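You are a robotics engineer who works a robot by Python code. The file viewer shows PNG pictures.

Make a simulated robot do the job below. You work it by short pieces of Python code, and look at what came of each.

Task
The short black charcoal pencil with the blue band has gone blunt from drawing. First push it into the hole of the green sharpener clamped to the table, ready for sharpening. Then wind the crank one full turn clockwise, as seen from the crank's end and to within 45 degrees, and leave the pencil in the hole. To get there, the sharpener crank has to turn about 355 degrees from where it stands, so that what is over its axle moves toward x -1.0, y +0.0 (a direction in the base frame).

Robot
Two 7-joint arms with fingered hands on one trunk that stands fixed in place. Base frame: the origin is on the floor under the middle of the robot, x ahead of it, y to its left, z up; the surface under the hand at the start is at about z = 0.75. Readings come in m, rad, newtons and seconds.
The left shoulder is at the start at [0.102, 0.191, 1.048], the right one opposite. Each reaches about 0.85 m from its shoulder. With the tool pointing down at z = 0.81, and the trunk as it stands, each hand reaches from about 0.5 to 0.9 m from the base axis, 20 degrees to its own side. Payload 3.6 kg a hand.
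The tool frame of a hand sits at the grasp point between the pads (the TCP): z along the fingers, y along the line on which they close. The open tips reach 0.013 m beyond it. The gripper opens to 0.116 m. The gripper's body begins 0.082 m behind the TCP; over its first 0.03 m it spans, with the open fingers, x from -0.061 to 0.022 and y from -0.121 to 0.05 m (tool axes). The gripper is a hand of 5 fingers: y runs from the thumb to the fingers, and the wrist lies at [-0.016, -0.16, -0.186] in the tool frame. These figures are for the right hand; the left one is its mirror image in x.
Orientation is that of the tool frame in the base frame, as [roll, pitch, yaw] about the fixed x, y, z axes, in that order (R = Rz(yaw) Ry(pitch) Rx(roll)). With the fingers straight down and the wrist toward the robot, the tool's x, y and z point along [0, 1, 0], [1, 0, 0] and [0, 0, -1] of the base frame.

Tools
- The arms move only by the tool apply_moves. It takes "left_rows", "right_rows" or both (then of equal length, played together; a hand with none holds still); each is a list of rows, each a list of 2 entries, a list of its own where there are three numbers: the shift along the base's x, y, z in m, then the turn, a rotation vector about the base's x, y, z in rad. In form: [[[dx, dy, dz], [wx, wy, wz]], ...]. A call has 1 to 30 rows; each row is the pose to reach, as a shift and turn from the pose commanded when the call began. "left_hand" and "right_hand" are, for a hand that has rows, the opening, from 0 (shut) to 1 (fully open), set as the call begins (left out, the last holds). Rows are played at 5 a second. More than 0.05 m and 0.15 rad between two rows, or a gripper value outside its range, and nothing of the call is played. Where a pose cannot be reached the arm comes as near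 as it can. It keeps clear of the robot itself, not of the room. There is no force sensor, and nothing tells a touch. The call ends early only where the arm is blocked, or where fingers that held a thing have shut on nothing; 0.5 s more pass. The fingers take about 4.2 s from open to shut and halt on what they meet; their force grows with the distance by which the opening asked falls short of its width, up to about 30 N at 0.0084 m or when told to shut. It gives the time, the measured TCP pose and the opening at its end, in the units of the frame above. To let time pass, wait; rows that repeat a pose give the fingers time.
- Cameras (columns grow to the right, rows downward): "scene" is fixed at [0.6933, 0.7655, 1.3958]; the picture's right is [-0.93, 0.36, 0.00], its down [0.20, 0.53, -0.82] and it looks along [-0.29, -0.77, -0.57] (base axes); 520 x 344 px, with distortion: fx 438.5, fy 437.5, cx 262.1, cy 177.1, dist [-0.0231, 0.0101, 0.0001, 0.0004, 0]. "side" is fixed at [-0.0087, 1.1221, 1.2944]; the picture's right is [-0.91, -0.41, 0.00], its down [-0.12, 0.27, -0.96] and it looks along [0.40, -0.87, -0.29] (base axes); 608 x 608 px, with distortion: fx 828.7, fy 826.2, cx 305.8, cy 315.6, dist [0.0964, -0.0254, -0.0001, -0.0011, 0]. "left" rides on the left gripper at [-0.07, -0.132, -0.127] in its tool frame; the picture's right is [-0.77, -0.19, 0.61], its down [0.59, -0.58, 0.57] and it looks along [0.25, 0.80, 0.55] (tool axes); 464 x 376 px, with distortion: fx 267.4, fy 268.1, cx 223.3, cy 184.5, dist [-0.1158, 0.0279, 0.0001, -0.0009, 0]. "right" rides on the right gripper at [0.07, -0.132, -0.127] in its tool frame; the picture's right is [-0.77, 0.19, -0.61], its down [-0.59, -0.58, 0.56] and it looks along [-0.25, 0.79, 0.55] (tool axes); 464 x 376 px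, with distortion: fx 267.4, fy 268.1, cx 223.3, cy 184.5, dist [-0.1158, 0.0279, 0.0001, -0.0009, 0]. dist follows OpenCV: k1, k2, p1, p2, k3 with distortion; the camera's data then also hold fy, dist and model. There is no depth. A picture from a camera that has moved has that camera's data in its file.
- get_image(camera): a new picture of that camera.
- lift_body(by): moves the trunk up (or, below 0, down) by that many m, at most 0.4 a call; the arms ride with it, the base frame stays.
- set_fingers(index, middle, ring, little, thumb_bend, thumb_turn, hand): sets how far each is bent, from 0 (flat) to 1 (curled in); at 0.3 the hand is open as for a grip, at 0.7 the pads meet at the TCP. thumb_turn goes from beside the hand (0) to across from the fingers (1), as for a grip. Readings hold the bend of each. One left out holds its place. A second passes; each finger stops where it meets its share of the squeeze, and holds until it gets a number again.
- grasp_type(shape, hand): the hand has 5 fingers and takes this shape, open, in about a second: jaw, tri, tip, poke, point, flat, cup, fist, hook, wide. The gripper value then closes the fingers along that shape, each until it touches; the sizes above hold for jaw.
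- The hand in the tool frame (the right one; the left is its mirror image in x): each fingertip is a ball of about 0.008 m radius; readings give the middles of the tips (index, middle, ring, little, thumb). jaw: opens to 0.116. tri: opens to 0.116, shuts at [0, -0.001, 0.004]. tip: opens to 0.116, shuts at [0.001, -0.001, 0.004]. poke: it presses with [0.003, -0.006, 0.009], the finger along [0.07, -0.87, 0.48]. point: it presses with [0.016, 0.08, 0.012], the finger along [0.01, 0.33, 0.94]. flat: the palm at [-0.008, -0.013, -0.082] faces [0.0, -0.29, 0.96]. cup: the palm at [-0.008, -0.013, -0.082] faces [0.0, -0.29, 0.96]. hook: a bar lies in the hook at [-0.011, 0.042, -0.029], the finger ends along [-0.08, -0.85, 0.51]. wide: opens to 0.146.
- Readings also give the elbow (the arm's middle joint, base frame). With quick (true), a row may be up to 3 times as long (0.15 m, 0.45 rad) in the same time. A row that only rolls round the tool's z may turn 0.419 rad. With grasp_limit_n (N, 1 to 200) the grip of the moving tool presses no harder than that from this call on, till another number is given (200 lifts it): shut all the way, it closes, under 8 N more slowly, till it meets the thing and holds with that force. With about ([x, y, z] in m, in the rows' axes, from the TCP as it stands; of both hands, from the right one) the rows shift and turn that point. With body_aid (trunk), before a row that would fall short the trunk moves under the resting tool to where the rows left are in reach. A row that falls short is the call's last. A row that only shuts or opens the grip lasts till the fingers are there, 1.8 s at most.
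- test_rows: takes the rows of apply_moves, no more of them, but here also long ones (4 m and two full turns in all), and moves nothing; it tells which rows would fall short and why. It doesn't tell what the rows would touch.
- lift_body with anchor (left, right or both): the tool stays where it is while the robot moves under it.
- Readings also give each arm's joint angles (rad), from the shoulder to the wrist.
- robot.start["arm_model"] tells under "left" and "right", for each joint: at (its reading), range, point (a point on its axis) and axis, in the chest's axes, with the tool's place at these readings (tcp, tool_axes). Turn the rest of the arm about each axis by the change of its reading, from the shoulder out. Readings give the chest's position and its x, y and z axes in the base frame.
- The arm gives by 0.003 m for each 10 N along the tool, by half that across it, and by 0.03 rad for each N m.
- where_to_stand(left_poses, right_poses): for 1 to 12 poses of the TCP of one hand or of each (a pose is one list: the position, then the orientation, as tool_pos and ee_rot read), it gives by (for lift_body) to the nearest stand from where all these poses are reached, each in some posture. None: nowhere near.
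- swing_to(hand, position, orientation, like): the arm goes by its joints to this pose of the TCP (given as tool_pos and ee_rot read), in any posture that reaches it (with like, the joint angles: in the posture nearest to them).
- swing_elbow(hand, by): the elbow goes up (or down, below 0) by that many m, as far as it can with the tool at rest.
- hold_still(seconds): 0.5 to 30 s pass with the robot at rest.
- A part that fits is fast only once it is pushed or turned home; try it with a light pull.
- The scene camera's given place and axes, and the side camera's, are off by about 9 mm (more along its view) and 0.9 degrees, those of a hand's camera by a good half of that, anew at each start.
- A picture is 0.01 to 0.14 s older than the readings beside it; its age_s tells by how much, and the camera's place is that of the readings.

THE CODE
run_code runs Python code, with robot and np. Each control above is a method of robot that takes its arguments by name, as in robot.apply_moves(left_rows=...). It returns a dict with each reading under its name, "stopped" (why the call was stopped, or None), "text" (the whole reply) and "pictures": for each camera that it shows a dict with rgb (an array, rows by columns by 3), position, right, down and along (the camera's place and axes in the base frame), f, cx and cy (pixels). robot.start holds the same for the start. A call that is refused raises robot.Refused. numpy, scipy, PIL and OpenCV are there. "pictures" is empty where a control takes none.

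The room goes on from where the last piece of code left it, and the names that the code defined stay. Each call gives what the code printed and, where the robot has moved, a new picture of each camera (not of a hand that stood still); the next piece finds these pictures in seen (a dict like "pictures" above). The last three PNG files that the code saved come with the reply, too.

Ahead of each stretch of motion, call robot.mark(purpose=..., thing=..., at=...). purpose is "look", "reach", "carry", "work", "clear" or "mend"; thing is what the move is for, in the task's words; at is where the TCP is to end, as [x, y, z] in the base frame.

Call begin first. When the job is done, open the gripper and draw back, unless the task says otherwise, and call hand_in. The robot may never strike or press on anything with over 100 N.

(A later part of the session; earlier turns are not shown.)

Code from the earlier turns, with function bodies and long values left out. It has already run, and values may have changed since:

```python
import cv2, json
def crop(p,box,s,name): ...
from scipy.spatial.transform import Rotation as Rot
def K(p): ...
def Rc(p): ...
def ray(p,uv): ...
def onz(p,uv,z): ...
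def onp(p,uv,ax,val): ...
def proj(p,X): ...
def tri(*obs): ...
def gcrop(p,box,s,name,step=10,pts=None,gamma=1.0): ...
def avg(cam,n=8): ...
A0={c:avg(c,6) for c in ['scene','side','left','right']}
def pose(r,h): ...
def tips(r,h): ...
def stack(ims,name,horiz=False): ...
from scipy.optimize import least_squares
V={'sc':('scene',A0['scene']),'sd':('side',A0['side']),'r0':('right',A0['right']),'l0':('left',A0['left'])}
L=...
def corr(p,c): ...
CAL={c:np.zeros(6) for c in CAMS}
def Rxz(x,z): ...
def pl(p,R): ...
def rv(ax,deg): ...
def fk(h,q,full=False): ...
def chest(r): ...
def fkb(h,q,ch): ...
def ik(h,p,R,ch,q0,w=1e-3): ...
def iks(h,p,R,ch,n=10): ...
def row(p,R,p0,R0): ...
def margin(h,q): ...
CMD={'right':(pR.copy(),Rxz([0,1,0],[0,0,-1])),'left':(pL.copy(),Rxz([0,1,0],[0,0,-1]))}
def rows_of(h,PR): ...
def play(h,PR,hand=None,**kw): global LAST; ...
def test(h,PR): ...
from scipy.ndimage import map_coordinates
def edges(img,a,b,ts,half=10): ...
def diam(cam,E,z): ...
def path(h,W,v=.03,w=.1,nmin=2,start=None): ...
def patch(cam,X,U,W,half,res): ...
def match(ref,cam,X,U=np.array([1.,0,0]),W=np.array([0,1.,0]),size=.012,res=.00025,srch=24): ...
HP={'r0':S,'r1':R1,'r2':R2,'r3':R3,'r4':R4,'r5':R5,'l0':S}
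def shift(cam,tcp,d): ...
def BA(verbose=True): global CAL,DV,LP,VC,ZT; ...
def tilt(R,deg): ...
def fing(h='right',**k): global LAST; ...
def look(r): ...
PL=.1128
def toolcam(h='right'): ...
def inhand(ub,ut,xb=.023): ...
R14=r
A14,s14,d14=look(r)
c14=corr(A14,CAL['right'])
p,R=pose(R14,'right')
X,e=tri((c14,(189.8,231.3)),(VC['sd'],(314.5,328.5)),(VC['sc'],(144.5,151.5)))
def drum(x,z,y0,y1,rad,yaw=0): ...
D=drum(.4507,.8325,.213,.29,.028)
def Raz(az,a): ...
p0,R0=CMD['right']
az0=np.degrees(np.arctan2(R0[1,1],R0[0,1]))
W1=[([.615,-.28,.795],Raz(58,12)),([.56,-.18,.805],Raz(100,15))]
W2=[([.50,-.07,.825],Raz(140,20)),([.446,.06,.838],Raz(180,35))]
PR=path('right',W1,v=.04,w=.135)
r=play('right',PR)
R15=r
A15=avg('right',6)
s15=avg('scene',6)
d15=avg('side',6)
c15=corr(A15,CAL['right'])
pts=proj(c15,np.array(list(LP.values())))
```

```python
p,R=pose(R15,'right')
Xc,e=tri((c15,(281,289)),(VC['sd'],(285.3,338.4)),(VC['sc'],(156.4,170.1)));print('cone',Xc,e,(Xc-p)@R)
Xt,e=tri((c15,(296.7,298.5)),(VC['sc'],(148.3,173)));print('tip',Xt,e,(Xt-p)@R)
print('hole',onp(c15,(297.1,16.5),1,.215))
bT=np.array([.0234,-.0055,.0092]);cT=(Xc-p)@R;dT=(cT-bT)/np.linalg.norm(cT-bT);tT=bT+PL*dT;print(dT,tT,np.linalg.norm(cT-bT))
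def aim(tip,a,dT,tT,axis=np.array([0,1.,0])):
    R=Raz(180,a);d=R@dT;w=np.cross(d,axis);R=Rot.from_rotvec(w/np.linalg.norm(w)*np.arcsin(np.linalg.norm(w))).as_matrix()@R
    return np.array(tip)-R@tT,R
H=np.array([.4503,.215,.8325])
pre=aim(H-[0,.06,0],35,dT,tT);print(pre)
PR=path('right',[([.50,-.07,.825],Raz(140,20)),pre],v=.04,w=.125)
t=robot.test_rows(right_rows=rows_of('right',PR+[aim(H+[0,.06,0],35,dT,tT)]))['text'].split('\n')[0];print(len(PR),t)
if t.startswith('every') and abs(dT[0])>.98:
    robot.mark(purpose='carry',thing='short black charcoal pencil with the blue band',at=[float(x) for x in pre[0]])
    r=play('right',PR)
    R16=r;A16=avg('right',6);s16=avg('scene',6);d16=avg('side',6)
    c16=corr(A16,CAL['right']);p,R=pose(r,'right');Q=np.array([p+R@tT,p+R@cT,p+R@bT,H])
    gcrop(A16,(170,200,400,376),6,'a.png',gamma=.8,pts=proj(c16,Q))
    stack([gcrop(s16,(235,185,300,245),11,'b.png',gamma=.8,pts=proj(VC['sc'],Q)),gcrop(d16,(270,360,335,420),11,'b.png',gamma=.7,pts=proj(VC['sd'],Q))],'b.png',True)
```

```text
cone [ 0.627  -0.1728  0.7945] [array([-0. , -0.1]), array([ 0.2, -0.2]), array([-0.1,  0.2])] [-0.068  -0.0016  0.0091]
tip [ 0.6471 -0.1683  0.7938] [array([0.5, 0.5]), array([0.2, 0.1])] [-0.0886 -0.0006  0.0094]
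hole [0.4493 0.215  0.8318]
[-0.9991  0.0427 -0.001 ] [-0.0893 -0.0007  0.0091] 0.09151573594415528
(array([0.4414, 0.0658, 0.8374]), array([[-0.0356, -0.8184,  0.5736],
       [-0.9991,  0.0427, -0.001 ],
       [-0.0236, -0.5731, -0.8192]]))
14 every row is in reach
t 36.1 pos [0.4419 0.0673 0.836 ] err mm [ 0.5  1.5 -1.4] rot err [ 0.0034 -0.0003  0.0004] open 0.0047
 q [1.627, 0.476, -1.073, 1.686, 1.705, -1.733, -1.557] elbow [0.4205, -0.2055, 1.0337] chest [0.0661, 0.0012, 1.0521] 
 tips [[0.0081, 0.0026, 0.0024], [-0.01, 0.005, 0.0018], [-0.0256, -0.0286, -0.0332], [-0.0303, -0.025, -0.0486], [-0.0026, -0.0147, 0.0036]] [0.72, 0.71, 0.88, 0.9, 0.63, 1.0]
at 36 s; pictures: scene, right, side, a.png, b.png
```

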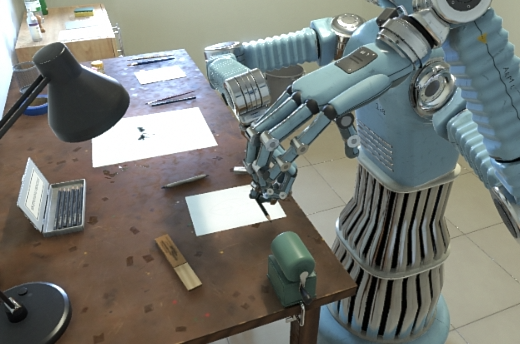

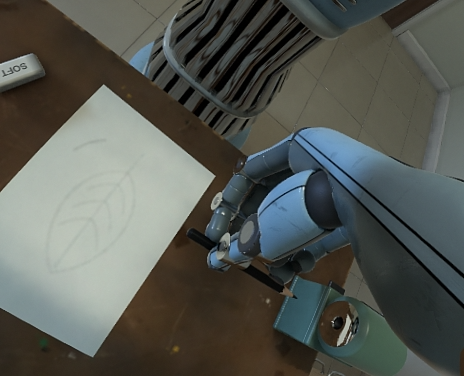

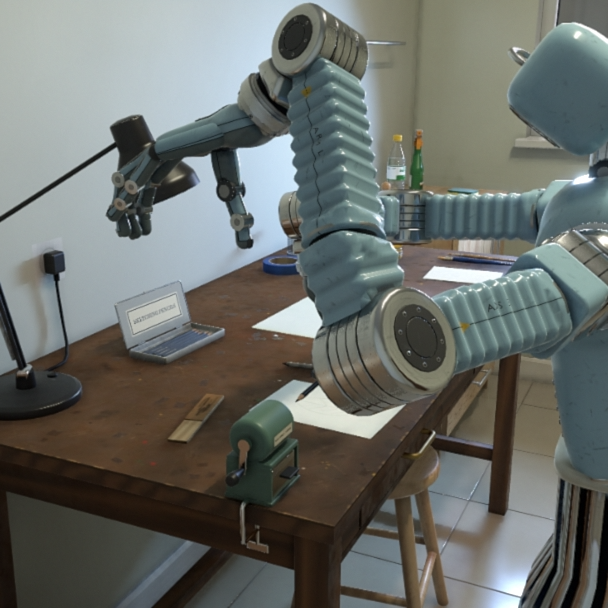

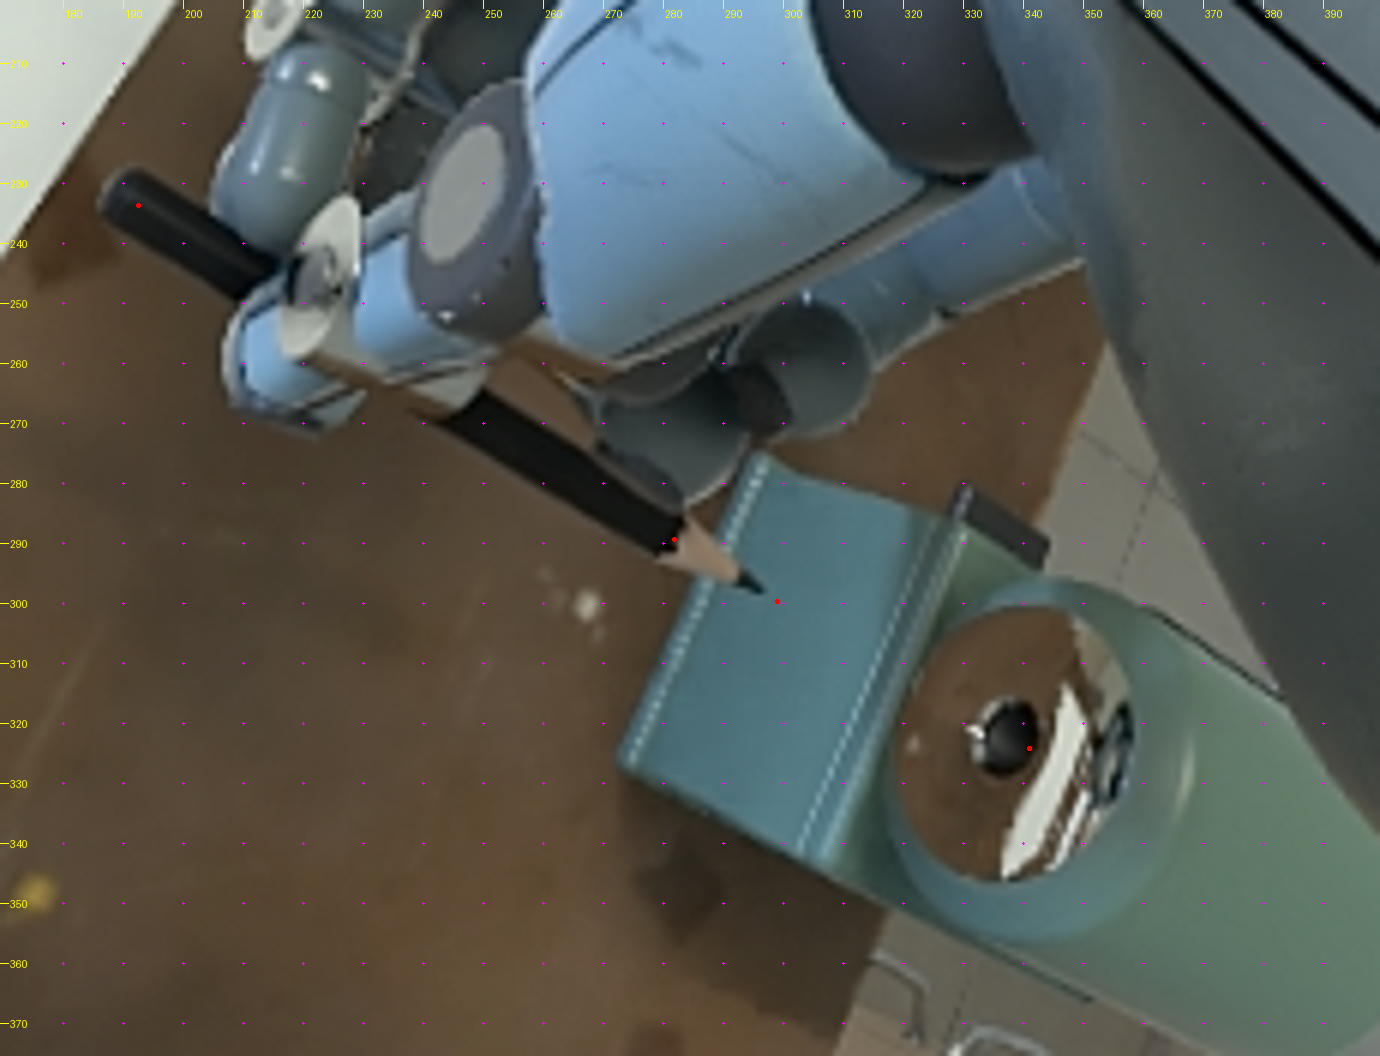

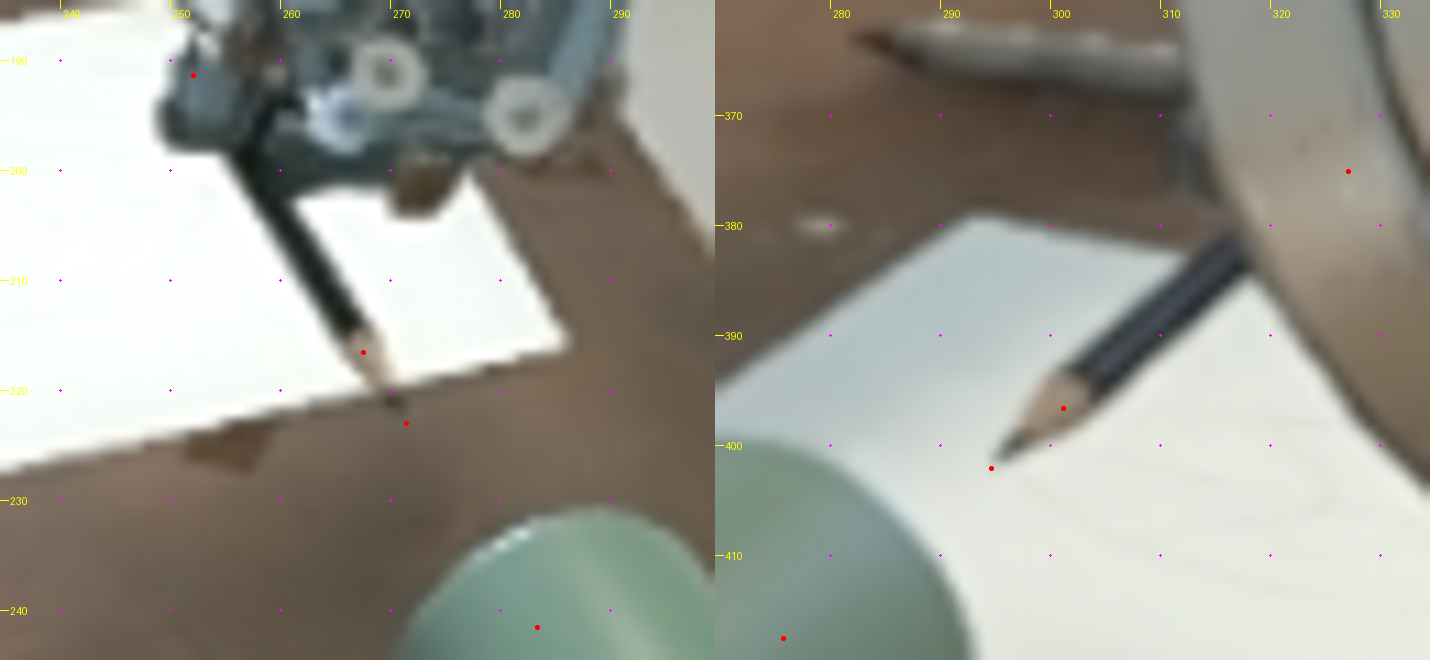

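```python
def corner(A,uv,w=4):
    G=cv2.cvtColor(A['rgb'],cv2.COLOR_RGB2GRAY).astype(np.float32)
    c=cv2.cornerSubPix(G,np.array([[uv]],np.float32),(w,w),(1,1),(3,50,.001))[0,0];return tuple(map(float,c))
V['r15']=('right',A15);V['r16']=('right',A16);HP['r15']=R15;HP['r16']=R16
print(proj(c16,[LP[n] for n in('pA','pB','pC')]))
L['pC'][1].update(r15=corner(A15,(192,38)),r16=corner(A16,(215,177)))
L['pB'][1].update(r16=corner(A16,(93,357)))
L['pD']=(1,dict(r15=corner(A15,(110.5,63)),r16=corner(A16,(104.5,85))))
print(L['pC'],L['pB'],L['pD'])
L['w3']=(1,dict(r15=(264.7,58.6),r16=(267.3,300.3)))
L['y3']=(1,dict(r15=(285.1,110),r16=(175.5,348.3),sc=(221.1,251.6)))
L['bl'][1]['r15']=(245.3,282.5);L['s2'][1]['r15']=(320.3,118.3)
L['hole']=(0,dict(r15=(297.1,16.5),r16=(337,322.3)))
L['tip16']=(0,dict(r16=(296.7,298.4),sc=(270.8,221.8),sd=(295.1,401.4)))
L['cone16']=(0,dict(r16=(281,289),sc=(266.3,215),sd=(302.6,395.3)))
BA(['hole','tip16','cone16','hub','knob','pC','pD','w3','y3'])
# pencil line from edges in three views
E={'r16':edges(A16['rgb'],(250,269.5),(262,277),[0,.5,1],8),'sc':edges(s16['rgb'],(260,205),(265,213),[0,.5,1],5),'sd':edges(d16['rgb'],(313,386.3),(305,393.3),[0,.5,1],6)}
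obs=[(v,e.mean(0)) for v in E for e in E[v]]+[('r16',np.array([189.8,231.3]))]+[(v,np.array(uv)) for v,uv in L['tip16'][1].items()]
def linefit(obs,cams):
    def f(x):
        a=np.array([x[0],.155,x[1]]);d=np.array([x[2],1,x[3]]);r=[]
        for v,uv in obs:
            o,w=ray(cams[v],uv);n=np.cross(w,d);n/=np.linalg.norm(n);r.append((a-o)@n/np.linalg.norm(a-o)*cams[v]['f'])
        return r
    s=least_squares(f,[.45,.832,0,0]);print(np.round(s.fun,2));return s.x
print('pencil',linefit(obs,VC))
a=onz(VC['r16'],(297,276),.753);b=onz(VC['r16'],(274,326),.753);print('base edge',a,b)
a=onz(VC['r16'],(330.5,287.5),.805);b=onz(VC['r16'],(306,342),.805);print('base top edge',a,b)
```

```text
[[-72.3725 270.8489]
 [ 92.0713 359.4347]
 [215.5258 175.8864]]
(1, {'sc': (286.2, 215.8), 'sd': (370, 438.7), 'r15': (191.35360717773438, 37.95682907104492), 'r16': (215.236328125, 175.71571350097656)}) (1, {'sc': (195.8, 235.8), 'r0': (26.2, 321.3), 'r1': (31.7, 36.7), 'r16': (92.11129760742188, 356.88446044921875)}) (1, {'r15': (110.4461441040039, 63.451568603515625), 'r16': (103.28515625, 83.65680694580078)})
ZT 0.7493750175884669 0.0008946673904659842 cost 59.08340464857221
scene [-0.0043 -0.0037 -0.0054 -0.0014 -0.0048  0.0079]
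side [-0.0007 -0.0037  0.0157 -0.0109 -0.004  -0.0114]
right [-0.001  -0.0029 -0.0037 -0.0002  0.0028 -0.0022]
left [0.0008 0.0005 0.0056 0.0004 0.0054 0.002 ]
r0 tcp [ 0.5981 -0.0389  1.1236] [ 0.0002  0.0001  0.0003 -0.     -0.001   0.    ]
l0 tcp [0.4854 0.3522 1.1046] [ 0.      0.     -0.0001 -0.      0.0001 -0.0002]
r1 tcp [ 0.645  -0.3308  0.8604] [ 0.0001 -0.0002  0.0001  0.0005 -0.0003 -0.0009]
r2 tcp [ 0.6476 -0.33    0.7659] [0.0001 0.0003 0.0004 0.0008 0.0005 0.0001]
r3 tcp [ 0.6462 -0.3289  0.7636] [-0.0009  0.0004 -0.0003 -0.0004  0.0002  0.0007]
r4 tcp [ 0.6486 -0.3292  0.7965] [ 0.0006 -0.0002  0.0001  0.0001 -0.0002 -0.0004]
r5 tcp [ 0.635  -0.3442  0.7649] [-0.0005  0.0002 -0.0001  0.0001 -0.0001  0.0001]
r15 tcp [ 0.56   -0.181   0.8025] [ 0.0006 -0.0003 -0.0007 -0.0011 -0.0009 -0.0001]
r16 tcp [0.4417 0.0673 0.8362] [-0.0002  0.      0.0002  0.0002 -0.0004  0.0007]
pC [0.3741 0.058  0.7494] [0.0006 0.0007 0.0009] {'sc': (-0.1, 0.1), 'sd': (-0.0, -0.0), 'r15': (-0.0, 0.3), 'r16': (0.1, -0.1)}
hub [0.4507 0.3035 0.8331] [0.0009 0.001  0.001 ] {'sc': (-0.2, -0.5), 'sd': (-0.6, 0.1), 'l0': (0.1, 0.4)}
knob [0.453  0.3269 0.7967] [0.0009 0.001  0.0012] {'sc': (0.0, -0.6), 'sd': (0.3, 0.4), 'l0': (-0.5, -0.3)}
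pcone [ 0.6956 -0.3833  0.7533] [0.0011 0.0007 0.0012] {'r1': (0.4, 0.5), 'r0': (0.1, -0.1), 'sc': (1.2, 0.2), 'r2': (-0.2, -0.3)}
pD [ 0.3663 -0.0896  0.7494] [0.0006 0.0006 0.0009] {'r15': (-0.1, 0.0), 'r16': (0.0, 0.1)}
w3 [0.4602 0.1892 0.7494] [0.0007 0.0009 0.0009] {'r15': (0.2, 0.2), 'r16': (0.1, -0.1)}
y3 [0.5469 0.1147 0.7494] [0.0006 0.0007 0.0009] {'r15': (-0.1, 0.1), 'r16': (0.0, 0.0), 'sc': (0.0, 0.0)}
hole [0.4503 0.2116 0.8315] [0.0008 0.0018 0.0014] {'r15': (0.1, 0.1), 'r16': (0.0, -0.0)}
tip16 [0.4508 0.1539 0.8321] [0.0006 0.0007 0.0009] {'r16': (-0.0, 0.0), 'sc': (0.0, 0.3), 'sd': (0.1, -0.1)}
cone16 [0.451  0.1332 0.8336] [0.0007 0.0008 0.001 ] {'r16': (-0.1, -0.2), 'sc': (0.6, 0.2), 'sd': (-1.1, -0.4)}
[-0.01 -0.03 -0.01 -0.09  0.04  0.07  0.01 -0.03  0.02  0.03 -0.03  0.08
  0.03]
pencil [ 0.4508  0.8322  0.0001 -0.0114]
base edge [0.4176 0.2116 0.753 ] [0.4821 0.2108 0.753 ]
base top edge [0.4191 0.2153 0.805 ] [0.4799 0.2122 0.805 ]
at 36 s; pictures: none, as the robot has not moved
```

```python
def sil(cam,x,y,side):
    c=np.array([x[0]+x[2]*(y-.212),y,x[1]+x[3]*(y-.212)]);d=np.array([x[2],1,x[3]]);d/=np.linalg.norm(d)
    w=cam['position']-c;w-=d*(w@d);D=np.linalg.norm(w);w/=D;n=np.cross(d,w);ca=x[4]/D
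    return c+x[4]*(ca*w+side*np.sqrt(1-ca*ca)*n)
x0=np.array([.4503,.8323,0,0,.0278]);SO=[]
imgs={'sc':s16,'sd':d16,'l0':A0['left'],'r16':A16}
for v,img in imgs.items():
    for side in(1,-1):
        res=[]
        for y in np.linspace(.228,.282,7):
            u=proj(VC[v],sil(VC[v],x0,y,side));u2=proj(VC[v],sil(VC[v],x0,y+.002,side));d=(u2-u)/np.linalg.norm(u2-u);n=np.array([-d[1],d[0]])
            Hh,Ww=img['rgb'].shape[:2]
            if not(4<u[0]<Ww-4 and 4<u[1]<Hh-4): continue
            s=np.arange(-2.5,2.51,.1)
            pr=np.array([np.mean([map_coordinates(img['rgb'][...,ch].astype(float),[(u+k*d)[1]+s*n[1],(u+k*d)[0]+s*n[0]],order=3) for k in(-1.5,-.5,.5,1.5)],0) for ch in range(3)])
            g_=np.linalg.norm(np.gradient(pr,axis=1),axis=0);i=np.argmax(g_);res.append((round(s[i],1),round(g_[i]*10)))
            if 2<i<len(s)-3 and g_[i]>1: SO.append((v,u+s[i]*n))
        print(v,side,[(float(a),b) for a,b in res])
def f(x):
    a=np.array([x[0],.212,x[1]]);d=np.array([x[2],1,x[3]]);r=[]
    for v,uv in SO:
        o,w=ray(VC[v],uv);n=np.cross(w,d);n/=np.linalg.norm(n);r.append((abs((a-o)@n)-x[4])/.0004)
    return r
s=least_squares(f,x0,loss='cauchy',x_scale=.01);print(s.x)
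gcrop(A16,(310,295,370,355),16,'a.png',gamma=.7,pts=proj(VC['r16'],np.vstack([drum(.4503,.8315,.2116,.2116,.0055),drum(.4503,.8315,.2135,.2135,.0215)])))
```

```text
sc 1 [(-0.5, 19), (-0.4, 18), (0.7, 31), (0.6, 36), (0.6, 34), (0.5, 48), (0.5, 53)]
sc -1 [(-1.0, 82), (-1.0, 70), (-1.0, 78), (-1.1, 68), (-1.0, 81), (-1.1, 80), (-1.2, 76)]
sd 1 [(1.6, 116), (1.9, 111), (2.0, 110), (1.0, 62), (1.0, 59), (1.0, 61), (1.0, 45)]
sd -1 [(1.0, 88), (1.0, 84), (1.0, 76), (1.0, 63), (-1.4, 39), (-1.5, 41), (-1.5, 38)]
l0 1 [(0.5, 14), (0.6, 14), (0.3, 23), (0.6, 40), (0.7, 39), (0.7, 49), (0.7, 54)]
l0 -1 [(-1.3, 64), (-1.1, 57), (-1.0, 74), (-1.0, 77), (-2.5, 10)]
r16 1 [(1.5, 46), (1.5, 49), (1.4, 59), (1.4, 28), (1.4, 32), (1.4, 44)]
r16 -1 [(-2.1, 139), (-1.0, 122), (-0.8, 109), (-0.8, 116), (-0.8, 110), (1.4, 44), (2.5, 17)]
[ 0.4506  0.8349 -0.008  -0.041   0.029 ]
at 36 s; pictures: a.png
```

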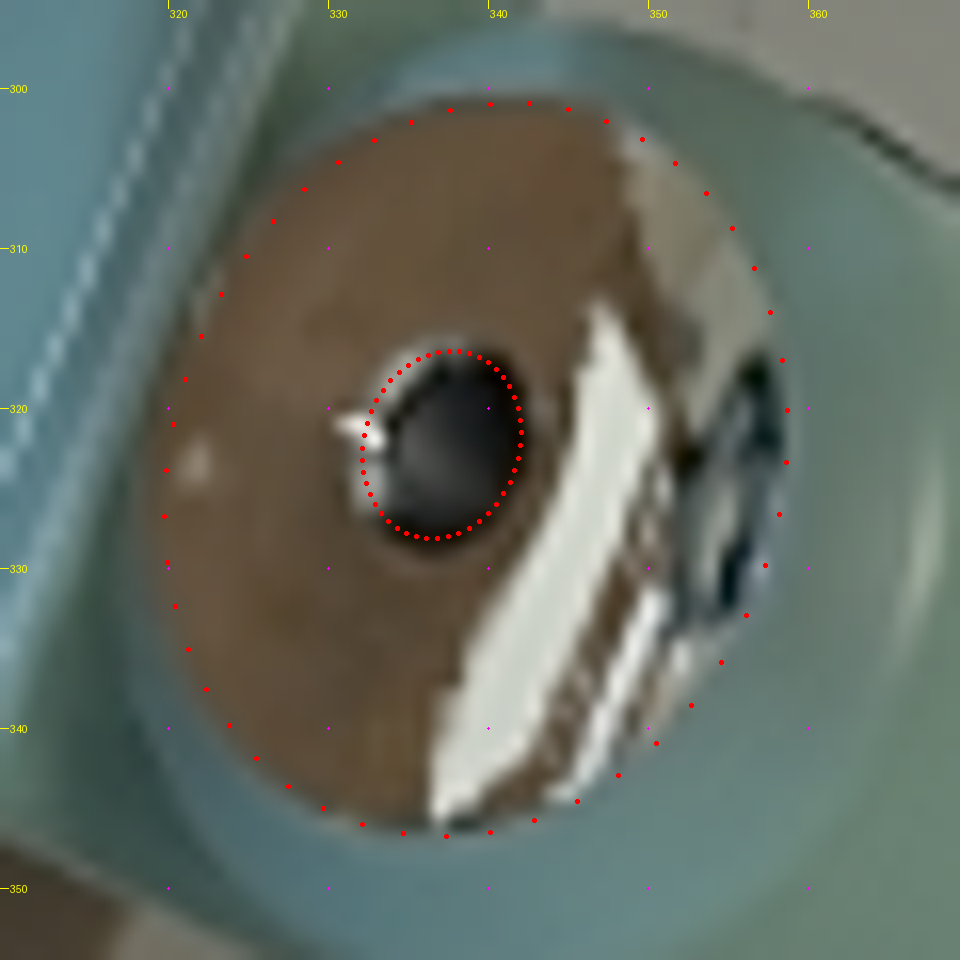

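```python
s=least_squares(lambda x:f([x[0],x[1],0,0,x[2]]),[.4503,.8323,.029],loss='cauchy',x_scale=.01);print(s.x)
HX,HZ=.4505,.8325
tip=np.array([.4508,.1539,.8322]);p0,R0=CMD['right'];Q=Rot.from_rotvec([.011,0,0]).as_matrix()
tgt=(np.array([HX,.221,HZ])+Q@(p0-tip),Q@R0)
robot.mark(purpose='carry',thing='short black charcoal pencil into the hole of the green sharpener',at=[float(x) for x in tgt[0]])
r=play('right',path('right',[tgt],v=.018))
def look2(r):
    A=avg('right',4);s=avg('scene',4);d=avg('side',4)
    gcrop(A,(175,210,345,340),8,'a.png',gamma=.7)
    ax=np.array([[HX,y,HZ] for y in np.arange(.1,.22,.01)])
    stack([gcrop(s,(245,195,305,255),11,'b.png',gamma=.7,pts=proj(VC['sc'],ax)),gcrop(d,(270,365,330,425),11,'b.png',gamma=.7,pts=proj(VC['sd'],ax))],'b.png',True)
    return A,s,d
R17=r;A17,s17,d17=look2(r)
```

```text
[0.45   0.8325 0.0292]
t 37.6 pos [0.4406 0.1338 0.8365] err mm [-0.5  0.9 -0.3] rot err [-0.0046  0.0006 -0.0026] open 0.0047
 q [1.696, 0.284, -1.093, 1.478, 1.676, -1.714, -1.562] elbow [0.4205, -0.141, 1.0366] chest [0.0663, 0.0014, 1.052] 
 tips [[0.0081, 0.0026, 0.0024], [-0.01, 0.005, 0.0018], [-0.0256, -0.0286, -0.0332], [-0.0303, -0.025, -0.0486], [-0.0026, -0.0147, 0.0036]] [0.72, 0.71, 0.88, 0.9, 0.63, 1.0]
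at 38 s; pictures: scene, right, side, a.png, b.png
```

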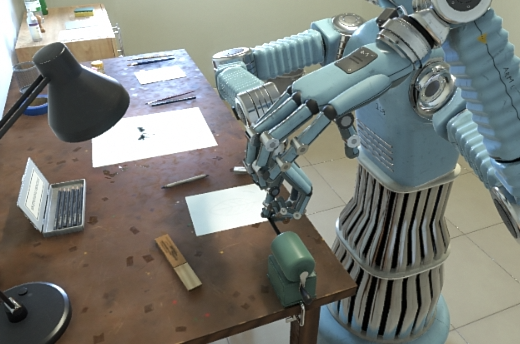

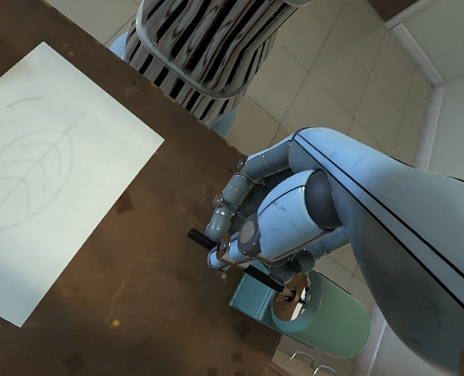

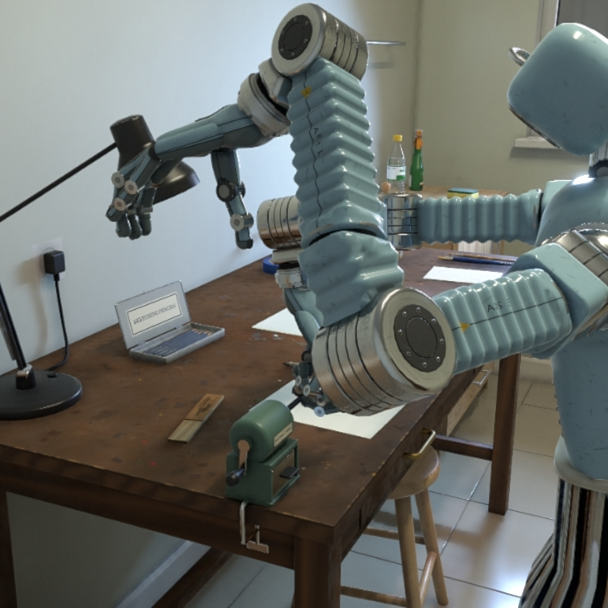

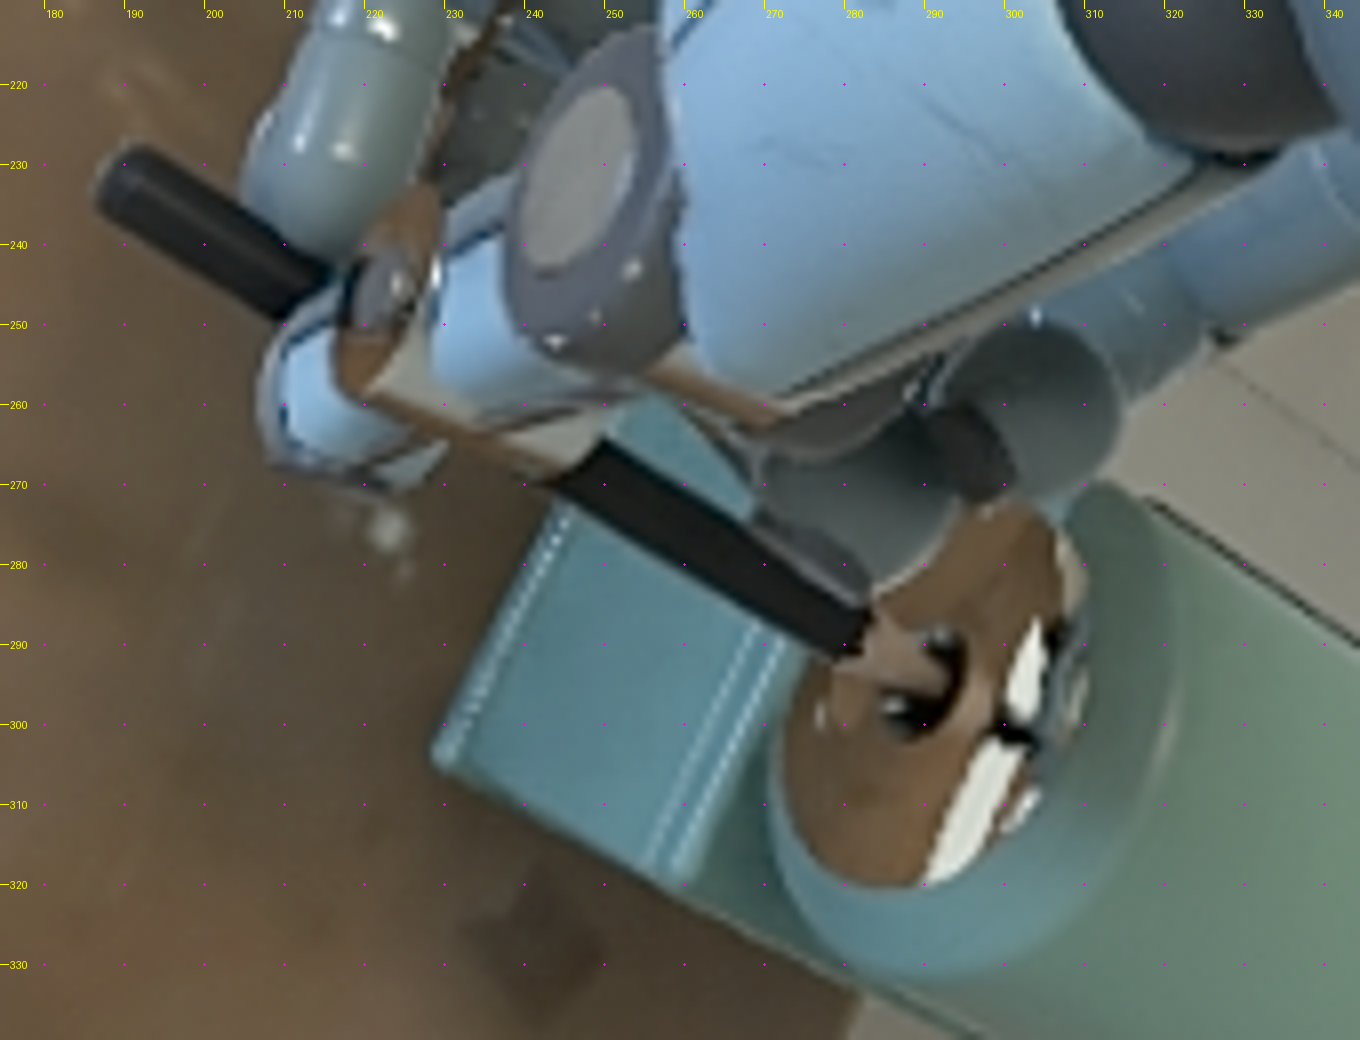

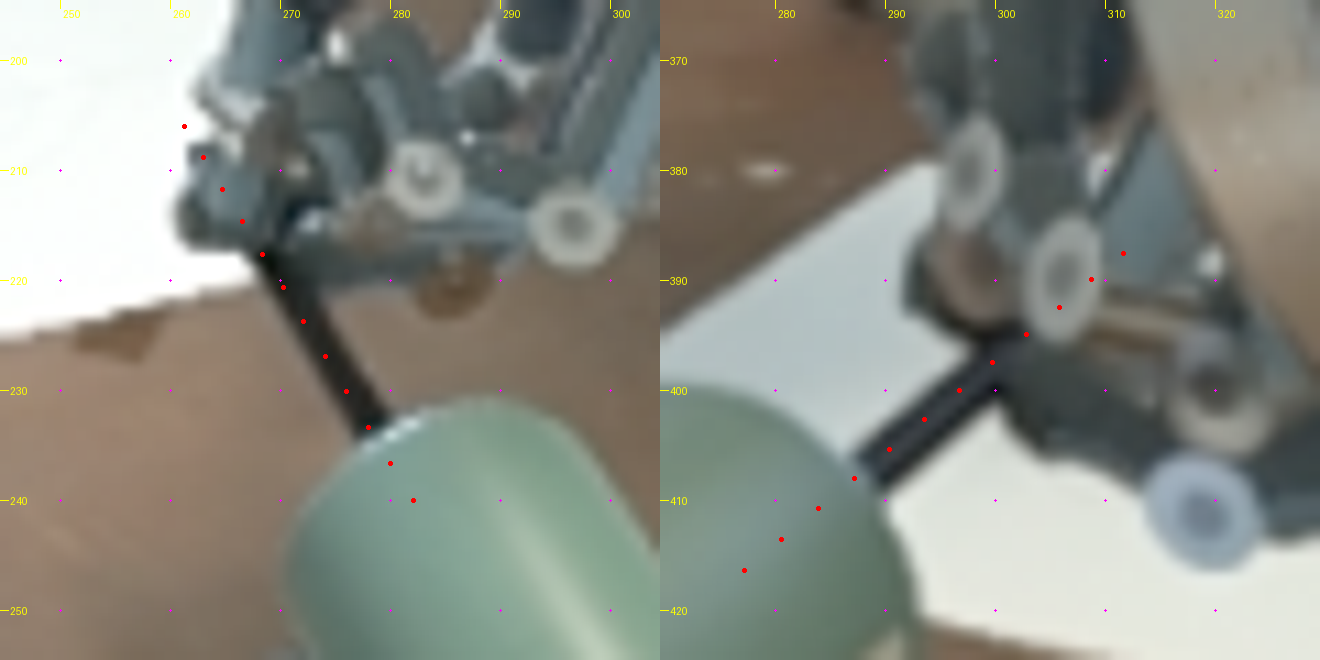

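```python
for n,a,b in(('littleDIP',(283,210.7),(306,389.7)),('littlePIP',(296.5,215),(320.3,400.5)),('littlePIP2',(296.5,215),(318.7,411.3)),('ringDIP',(279,214.5),(306,389.7))):
    X,e=tri((VC['sc'],a),(VC['sd'],b));print(n,X,e,'radial',np.hypot(X[0]-HX,X[2]-HZ))
T=tips(R17,'right');print(T,np.hypot(T[:,0]-HX,T[:,2]-HZ))
stack([gcrop(s17,(245,165,325,255),8,'b.png',gamma=.7,pts=proj(VC['sc'],T)),gcrop(d17,(270,335,350,425),8,'b.png',gamma=.6,pts=proj(VC['sd'],T))],'b.png',True)
```

```text
littleDIP [0.4293 0.1628 0.8587] [array([-0.2,  1.1]), array([ 0.9, -1.3])] radial 0.03368514512338689
littlePIP [0.4046 0.1729 0.8501] [array([-0. ,  0.3]), array([ 0.2, -0.3])] radial 0.049189137983203034
littlePIP2 [0.4039 0.1703 0.8394] [array([-0.5,  3.6]), array([ 2.9, -4.4])] radial 0.047117357486142694
ringDIP [0.4345 0.1571 0.8518] [array([ 0.2, -1.1]), array([-0.9,  1.3])] radial 0.025011190862862676
[[0.4395 0.1258 0.8328]
 [0.4379 0.144  0.8325]
 [0.446  0.1579 0.8808]
 [0.4344 0.1627 0.8915]
 [0.4548 0.1357 0.842 ]] [0.011  0.0126 0.0486 0.0612 0.0105]
at 38 s; pictures: b.png
```

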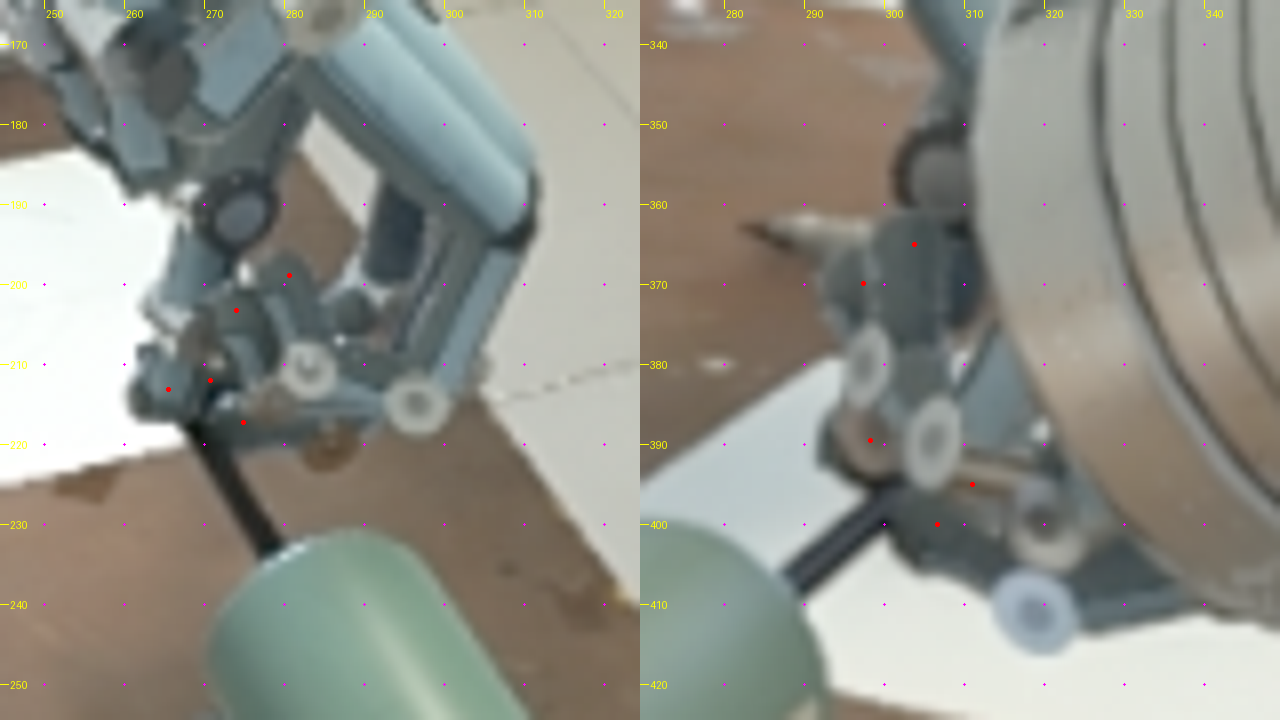

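```python
p0,R0=CMD['right'];Q=Rot.from_rotvec([.006,0,.002]).as_matrix()
tgt=(p0+[.0006,.025,-.0002],Q@R0)
robot.mark(purpose='work',thing='push the charcoal pencil into the hole of the green sharpener',at=[float(x) for x in tgt[0]])
r=play('right',path('right',[(p0+[.0006,.005,-.0002],Q@R0),tgt],v=.006))
R18=r;A18,s18,d18=look2(r)
```

```text
t 39.4 pos [0.4413 0.1587 0.8361] err mm [-0.4  0.8 -0.5] rot err [-0.0007 -0.0027 -0.0057] open 0.0047
 q [1.723, 0.215, -1.093, 1.389, 1.663, -1.705, -1.58] elbow [0.413, -0.1206, 1.0362] chest [0.0663, 0.0015, 1.052] 
 tips [[0.0081, 0.0026, 0.0024], [-0.01, 0.005, 0.0018], [-0.0256, -0.0286, -0.0332], [-0.0303, -0.025, -0.0486], [-0.0026, -0.0147, 0.0036]] [0.72, 0.71, 0.88, 0.9, 0.63, 1.0]
at 39 s; pictures: scene, right, side, a.png, b.png
```

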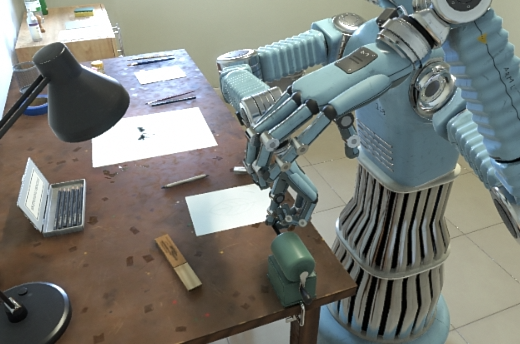

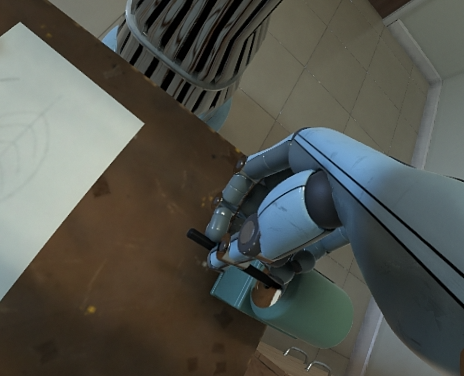

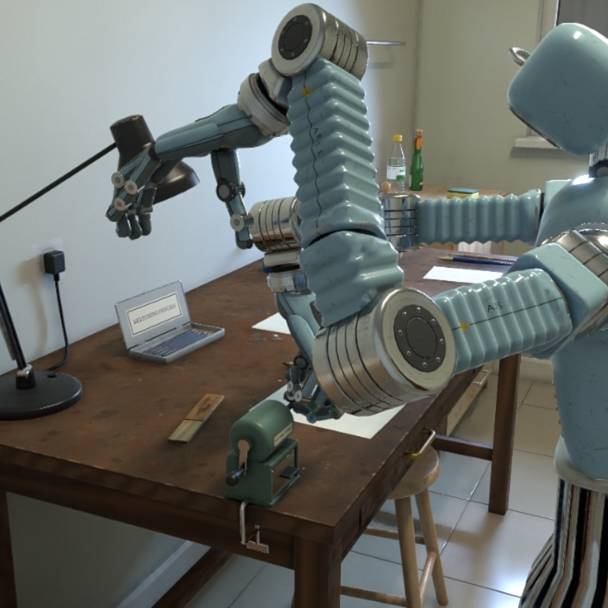

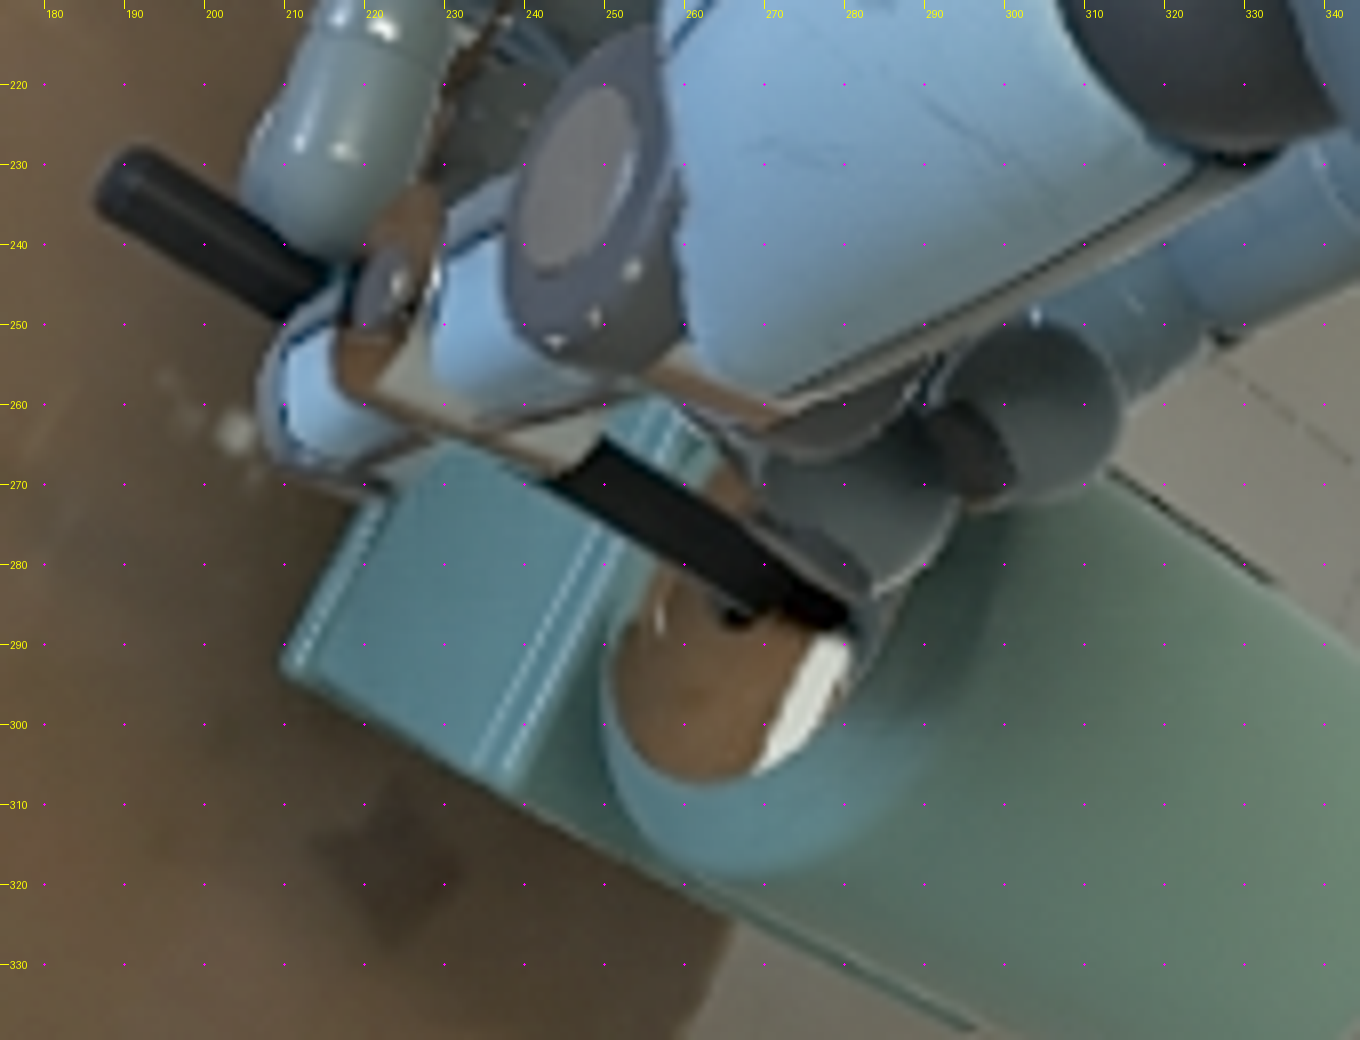

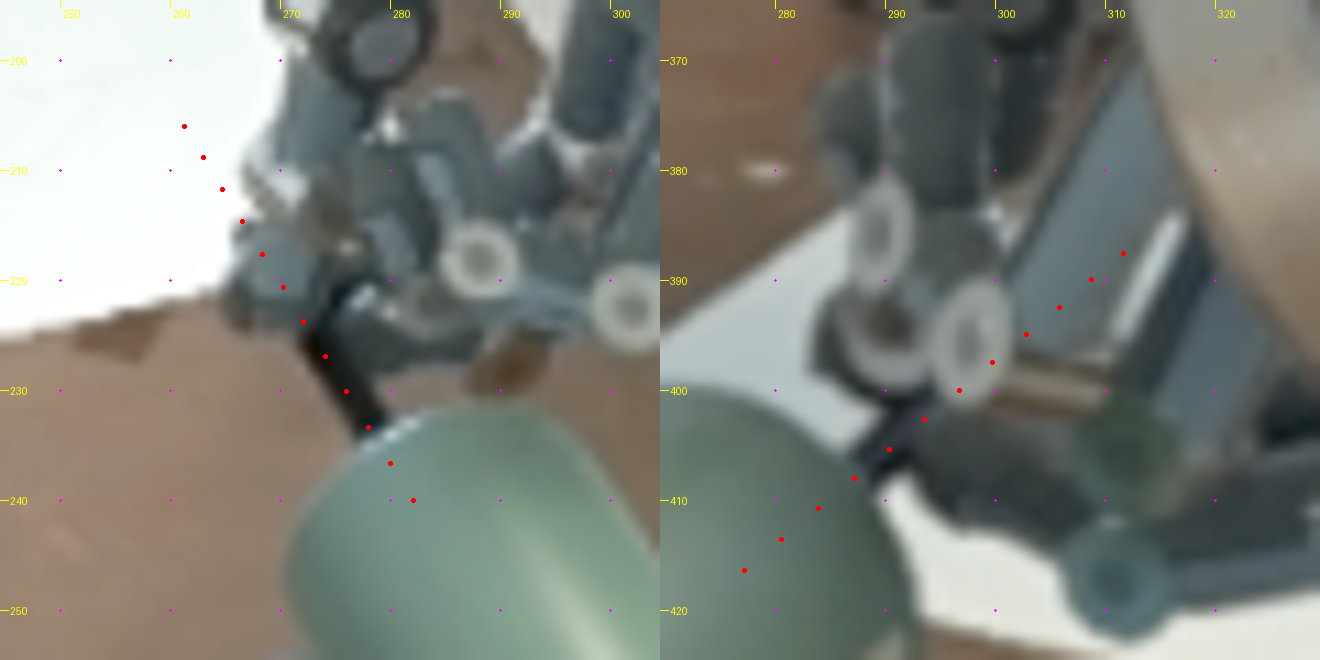

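```python
p0,R0=CMD['right']
tgt=(p0+[0,.016,0],R0)
robot.mark(purpose='work',thing='push the charcoal pencil into the hole of the green sharpener',at=[float(x) for x in tgt[0]])
r=play('right',path('right',[tgt],v=.005))
R19=r;A19,s19,d19=look2(r)
```

```text
t 41.1 pos [0.442  0.173  0.8377] err mm [ 0.3 -0.9  1.1] rot err [ 0.0012 -0.0038 -0.0028] open 0.0
 q [1.792, 0.192, -1.157, 1.328, 1.724, -1.648, -1.599] elbow [0.4094, -0.104, 1.0538] chest [0.0666, 0.0004, 1.0491] 
 tips [[0.0064, 0.0021, 0.0014], [-0.0099, 0.0016, 0.001], [-0.0256, -0.0286, -0.0332], [-0.0303, -0.025, -0.0486], [-0.0004, -0.0095, 0.0036]] [0.72, 0.72, 0.88, 0.9, 0.63, 1.0]
at 41 s; pictures: scene, right, side, a.png, b.png
```

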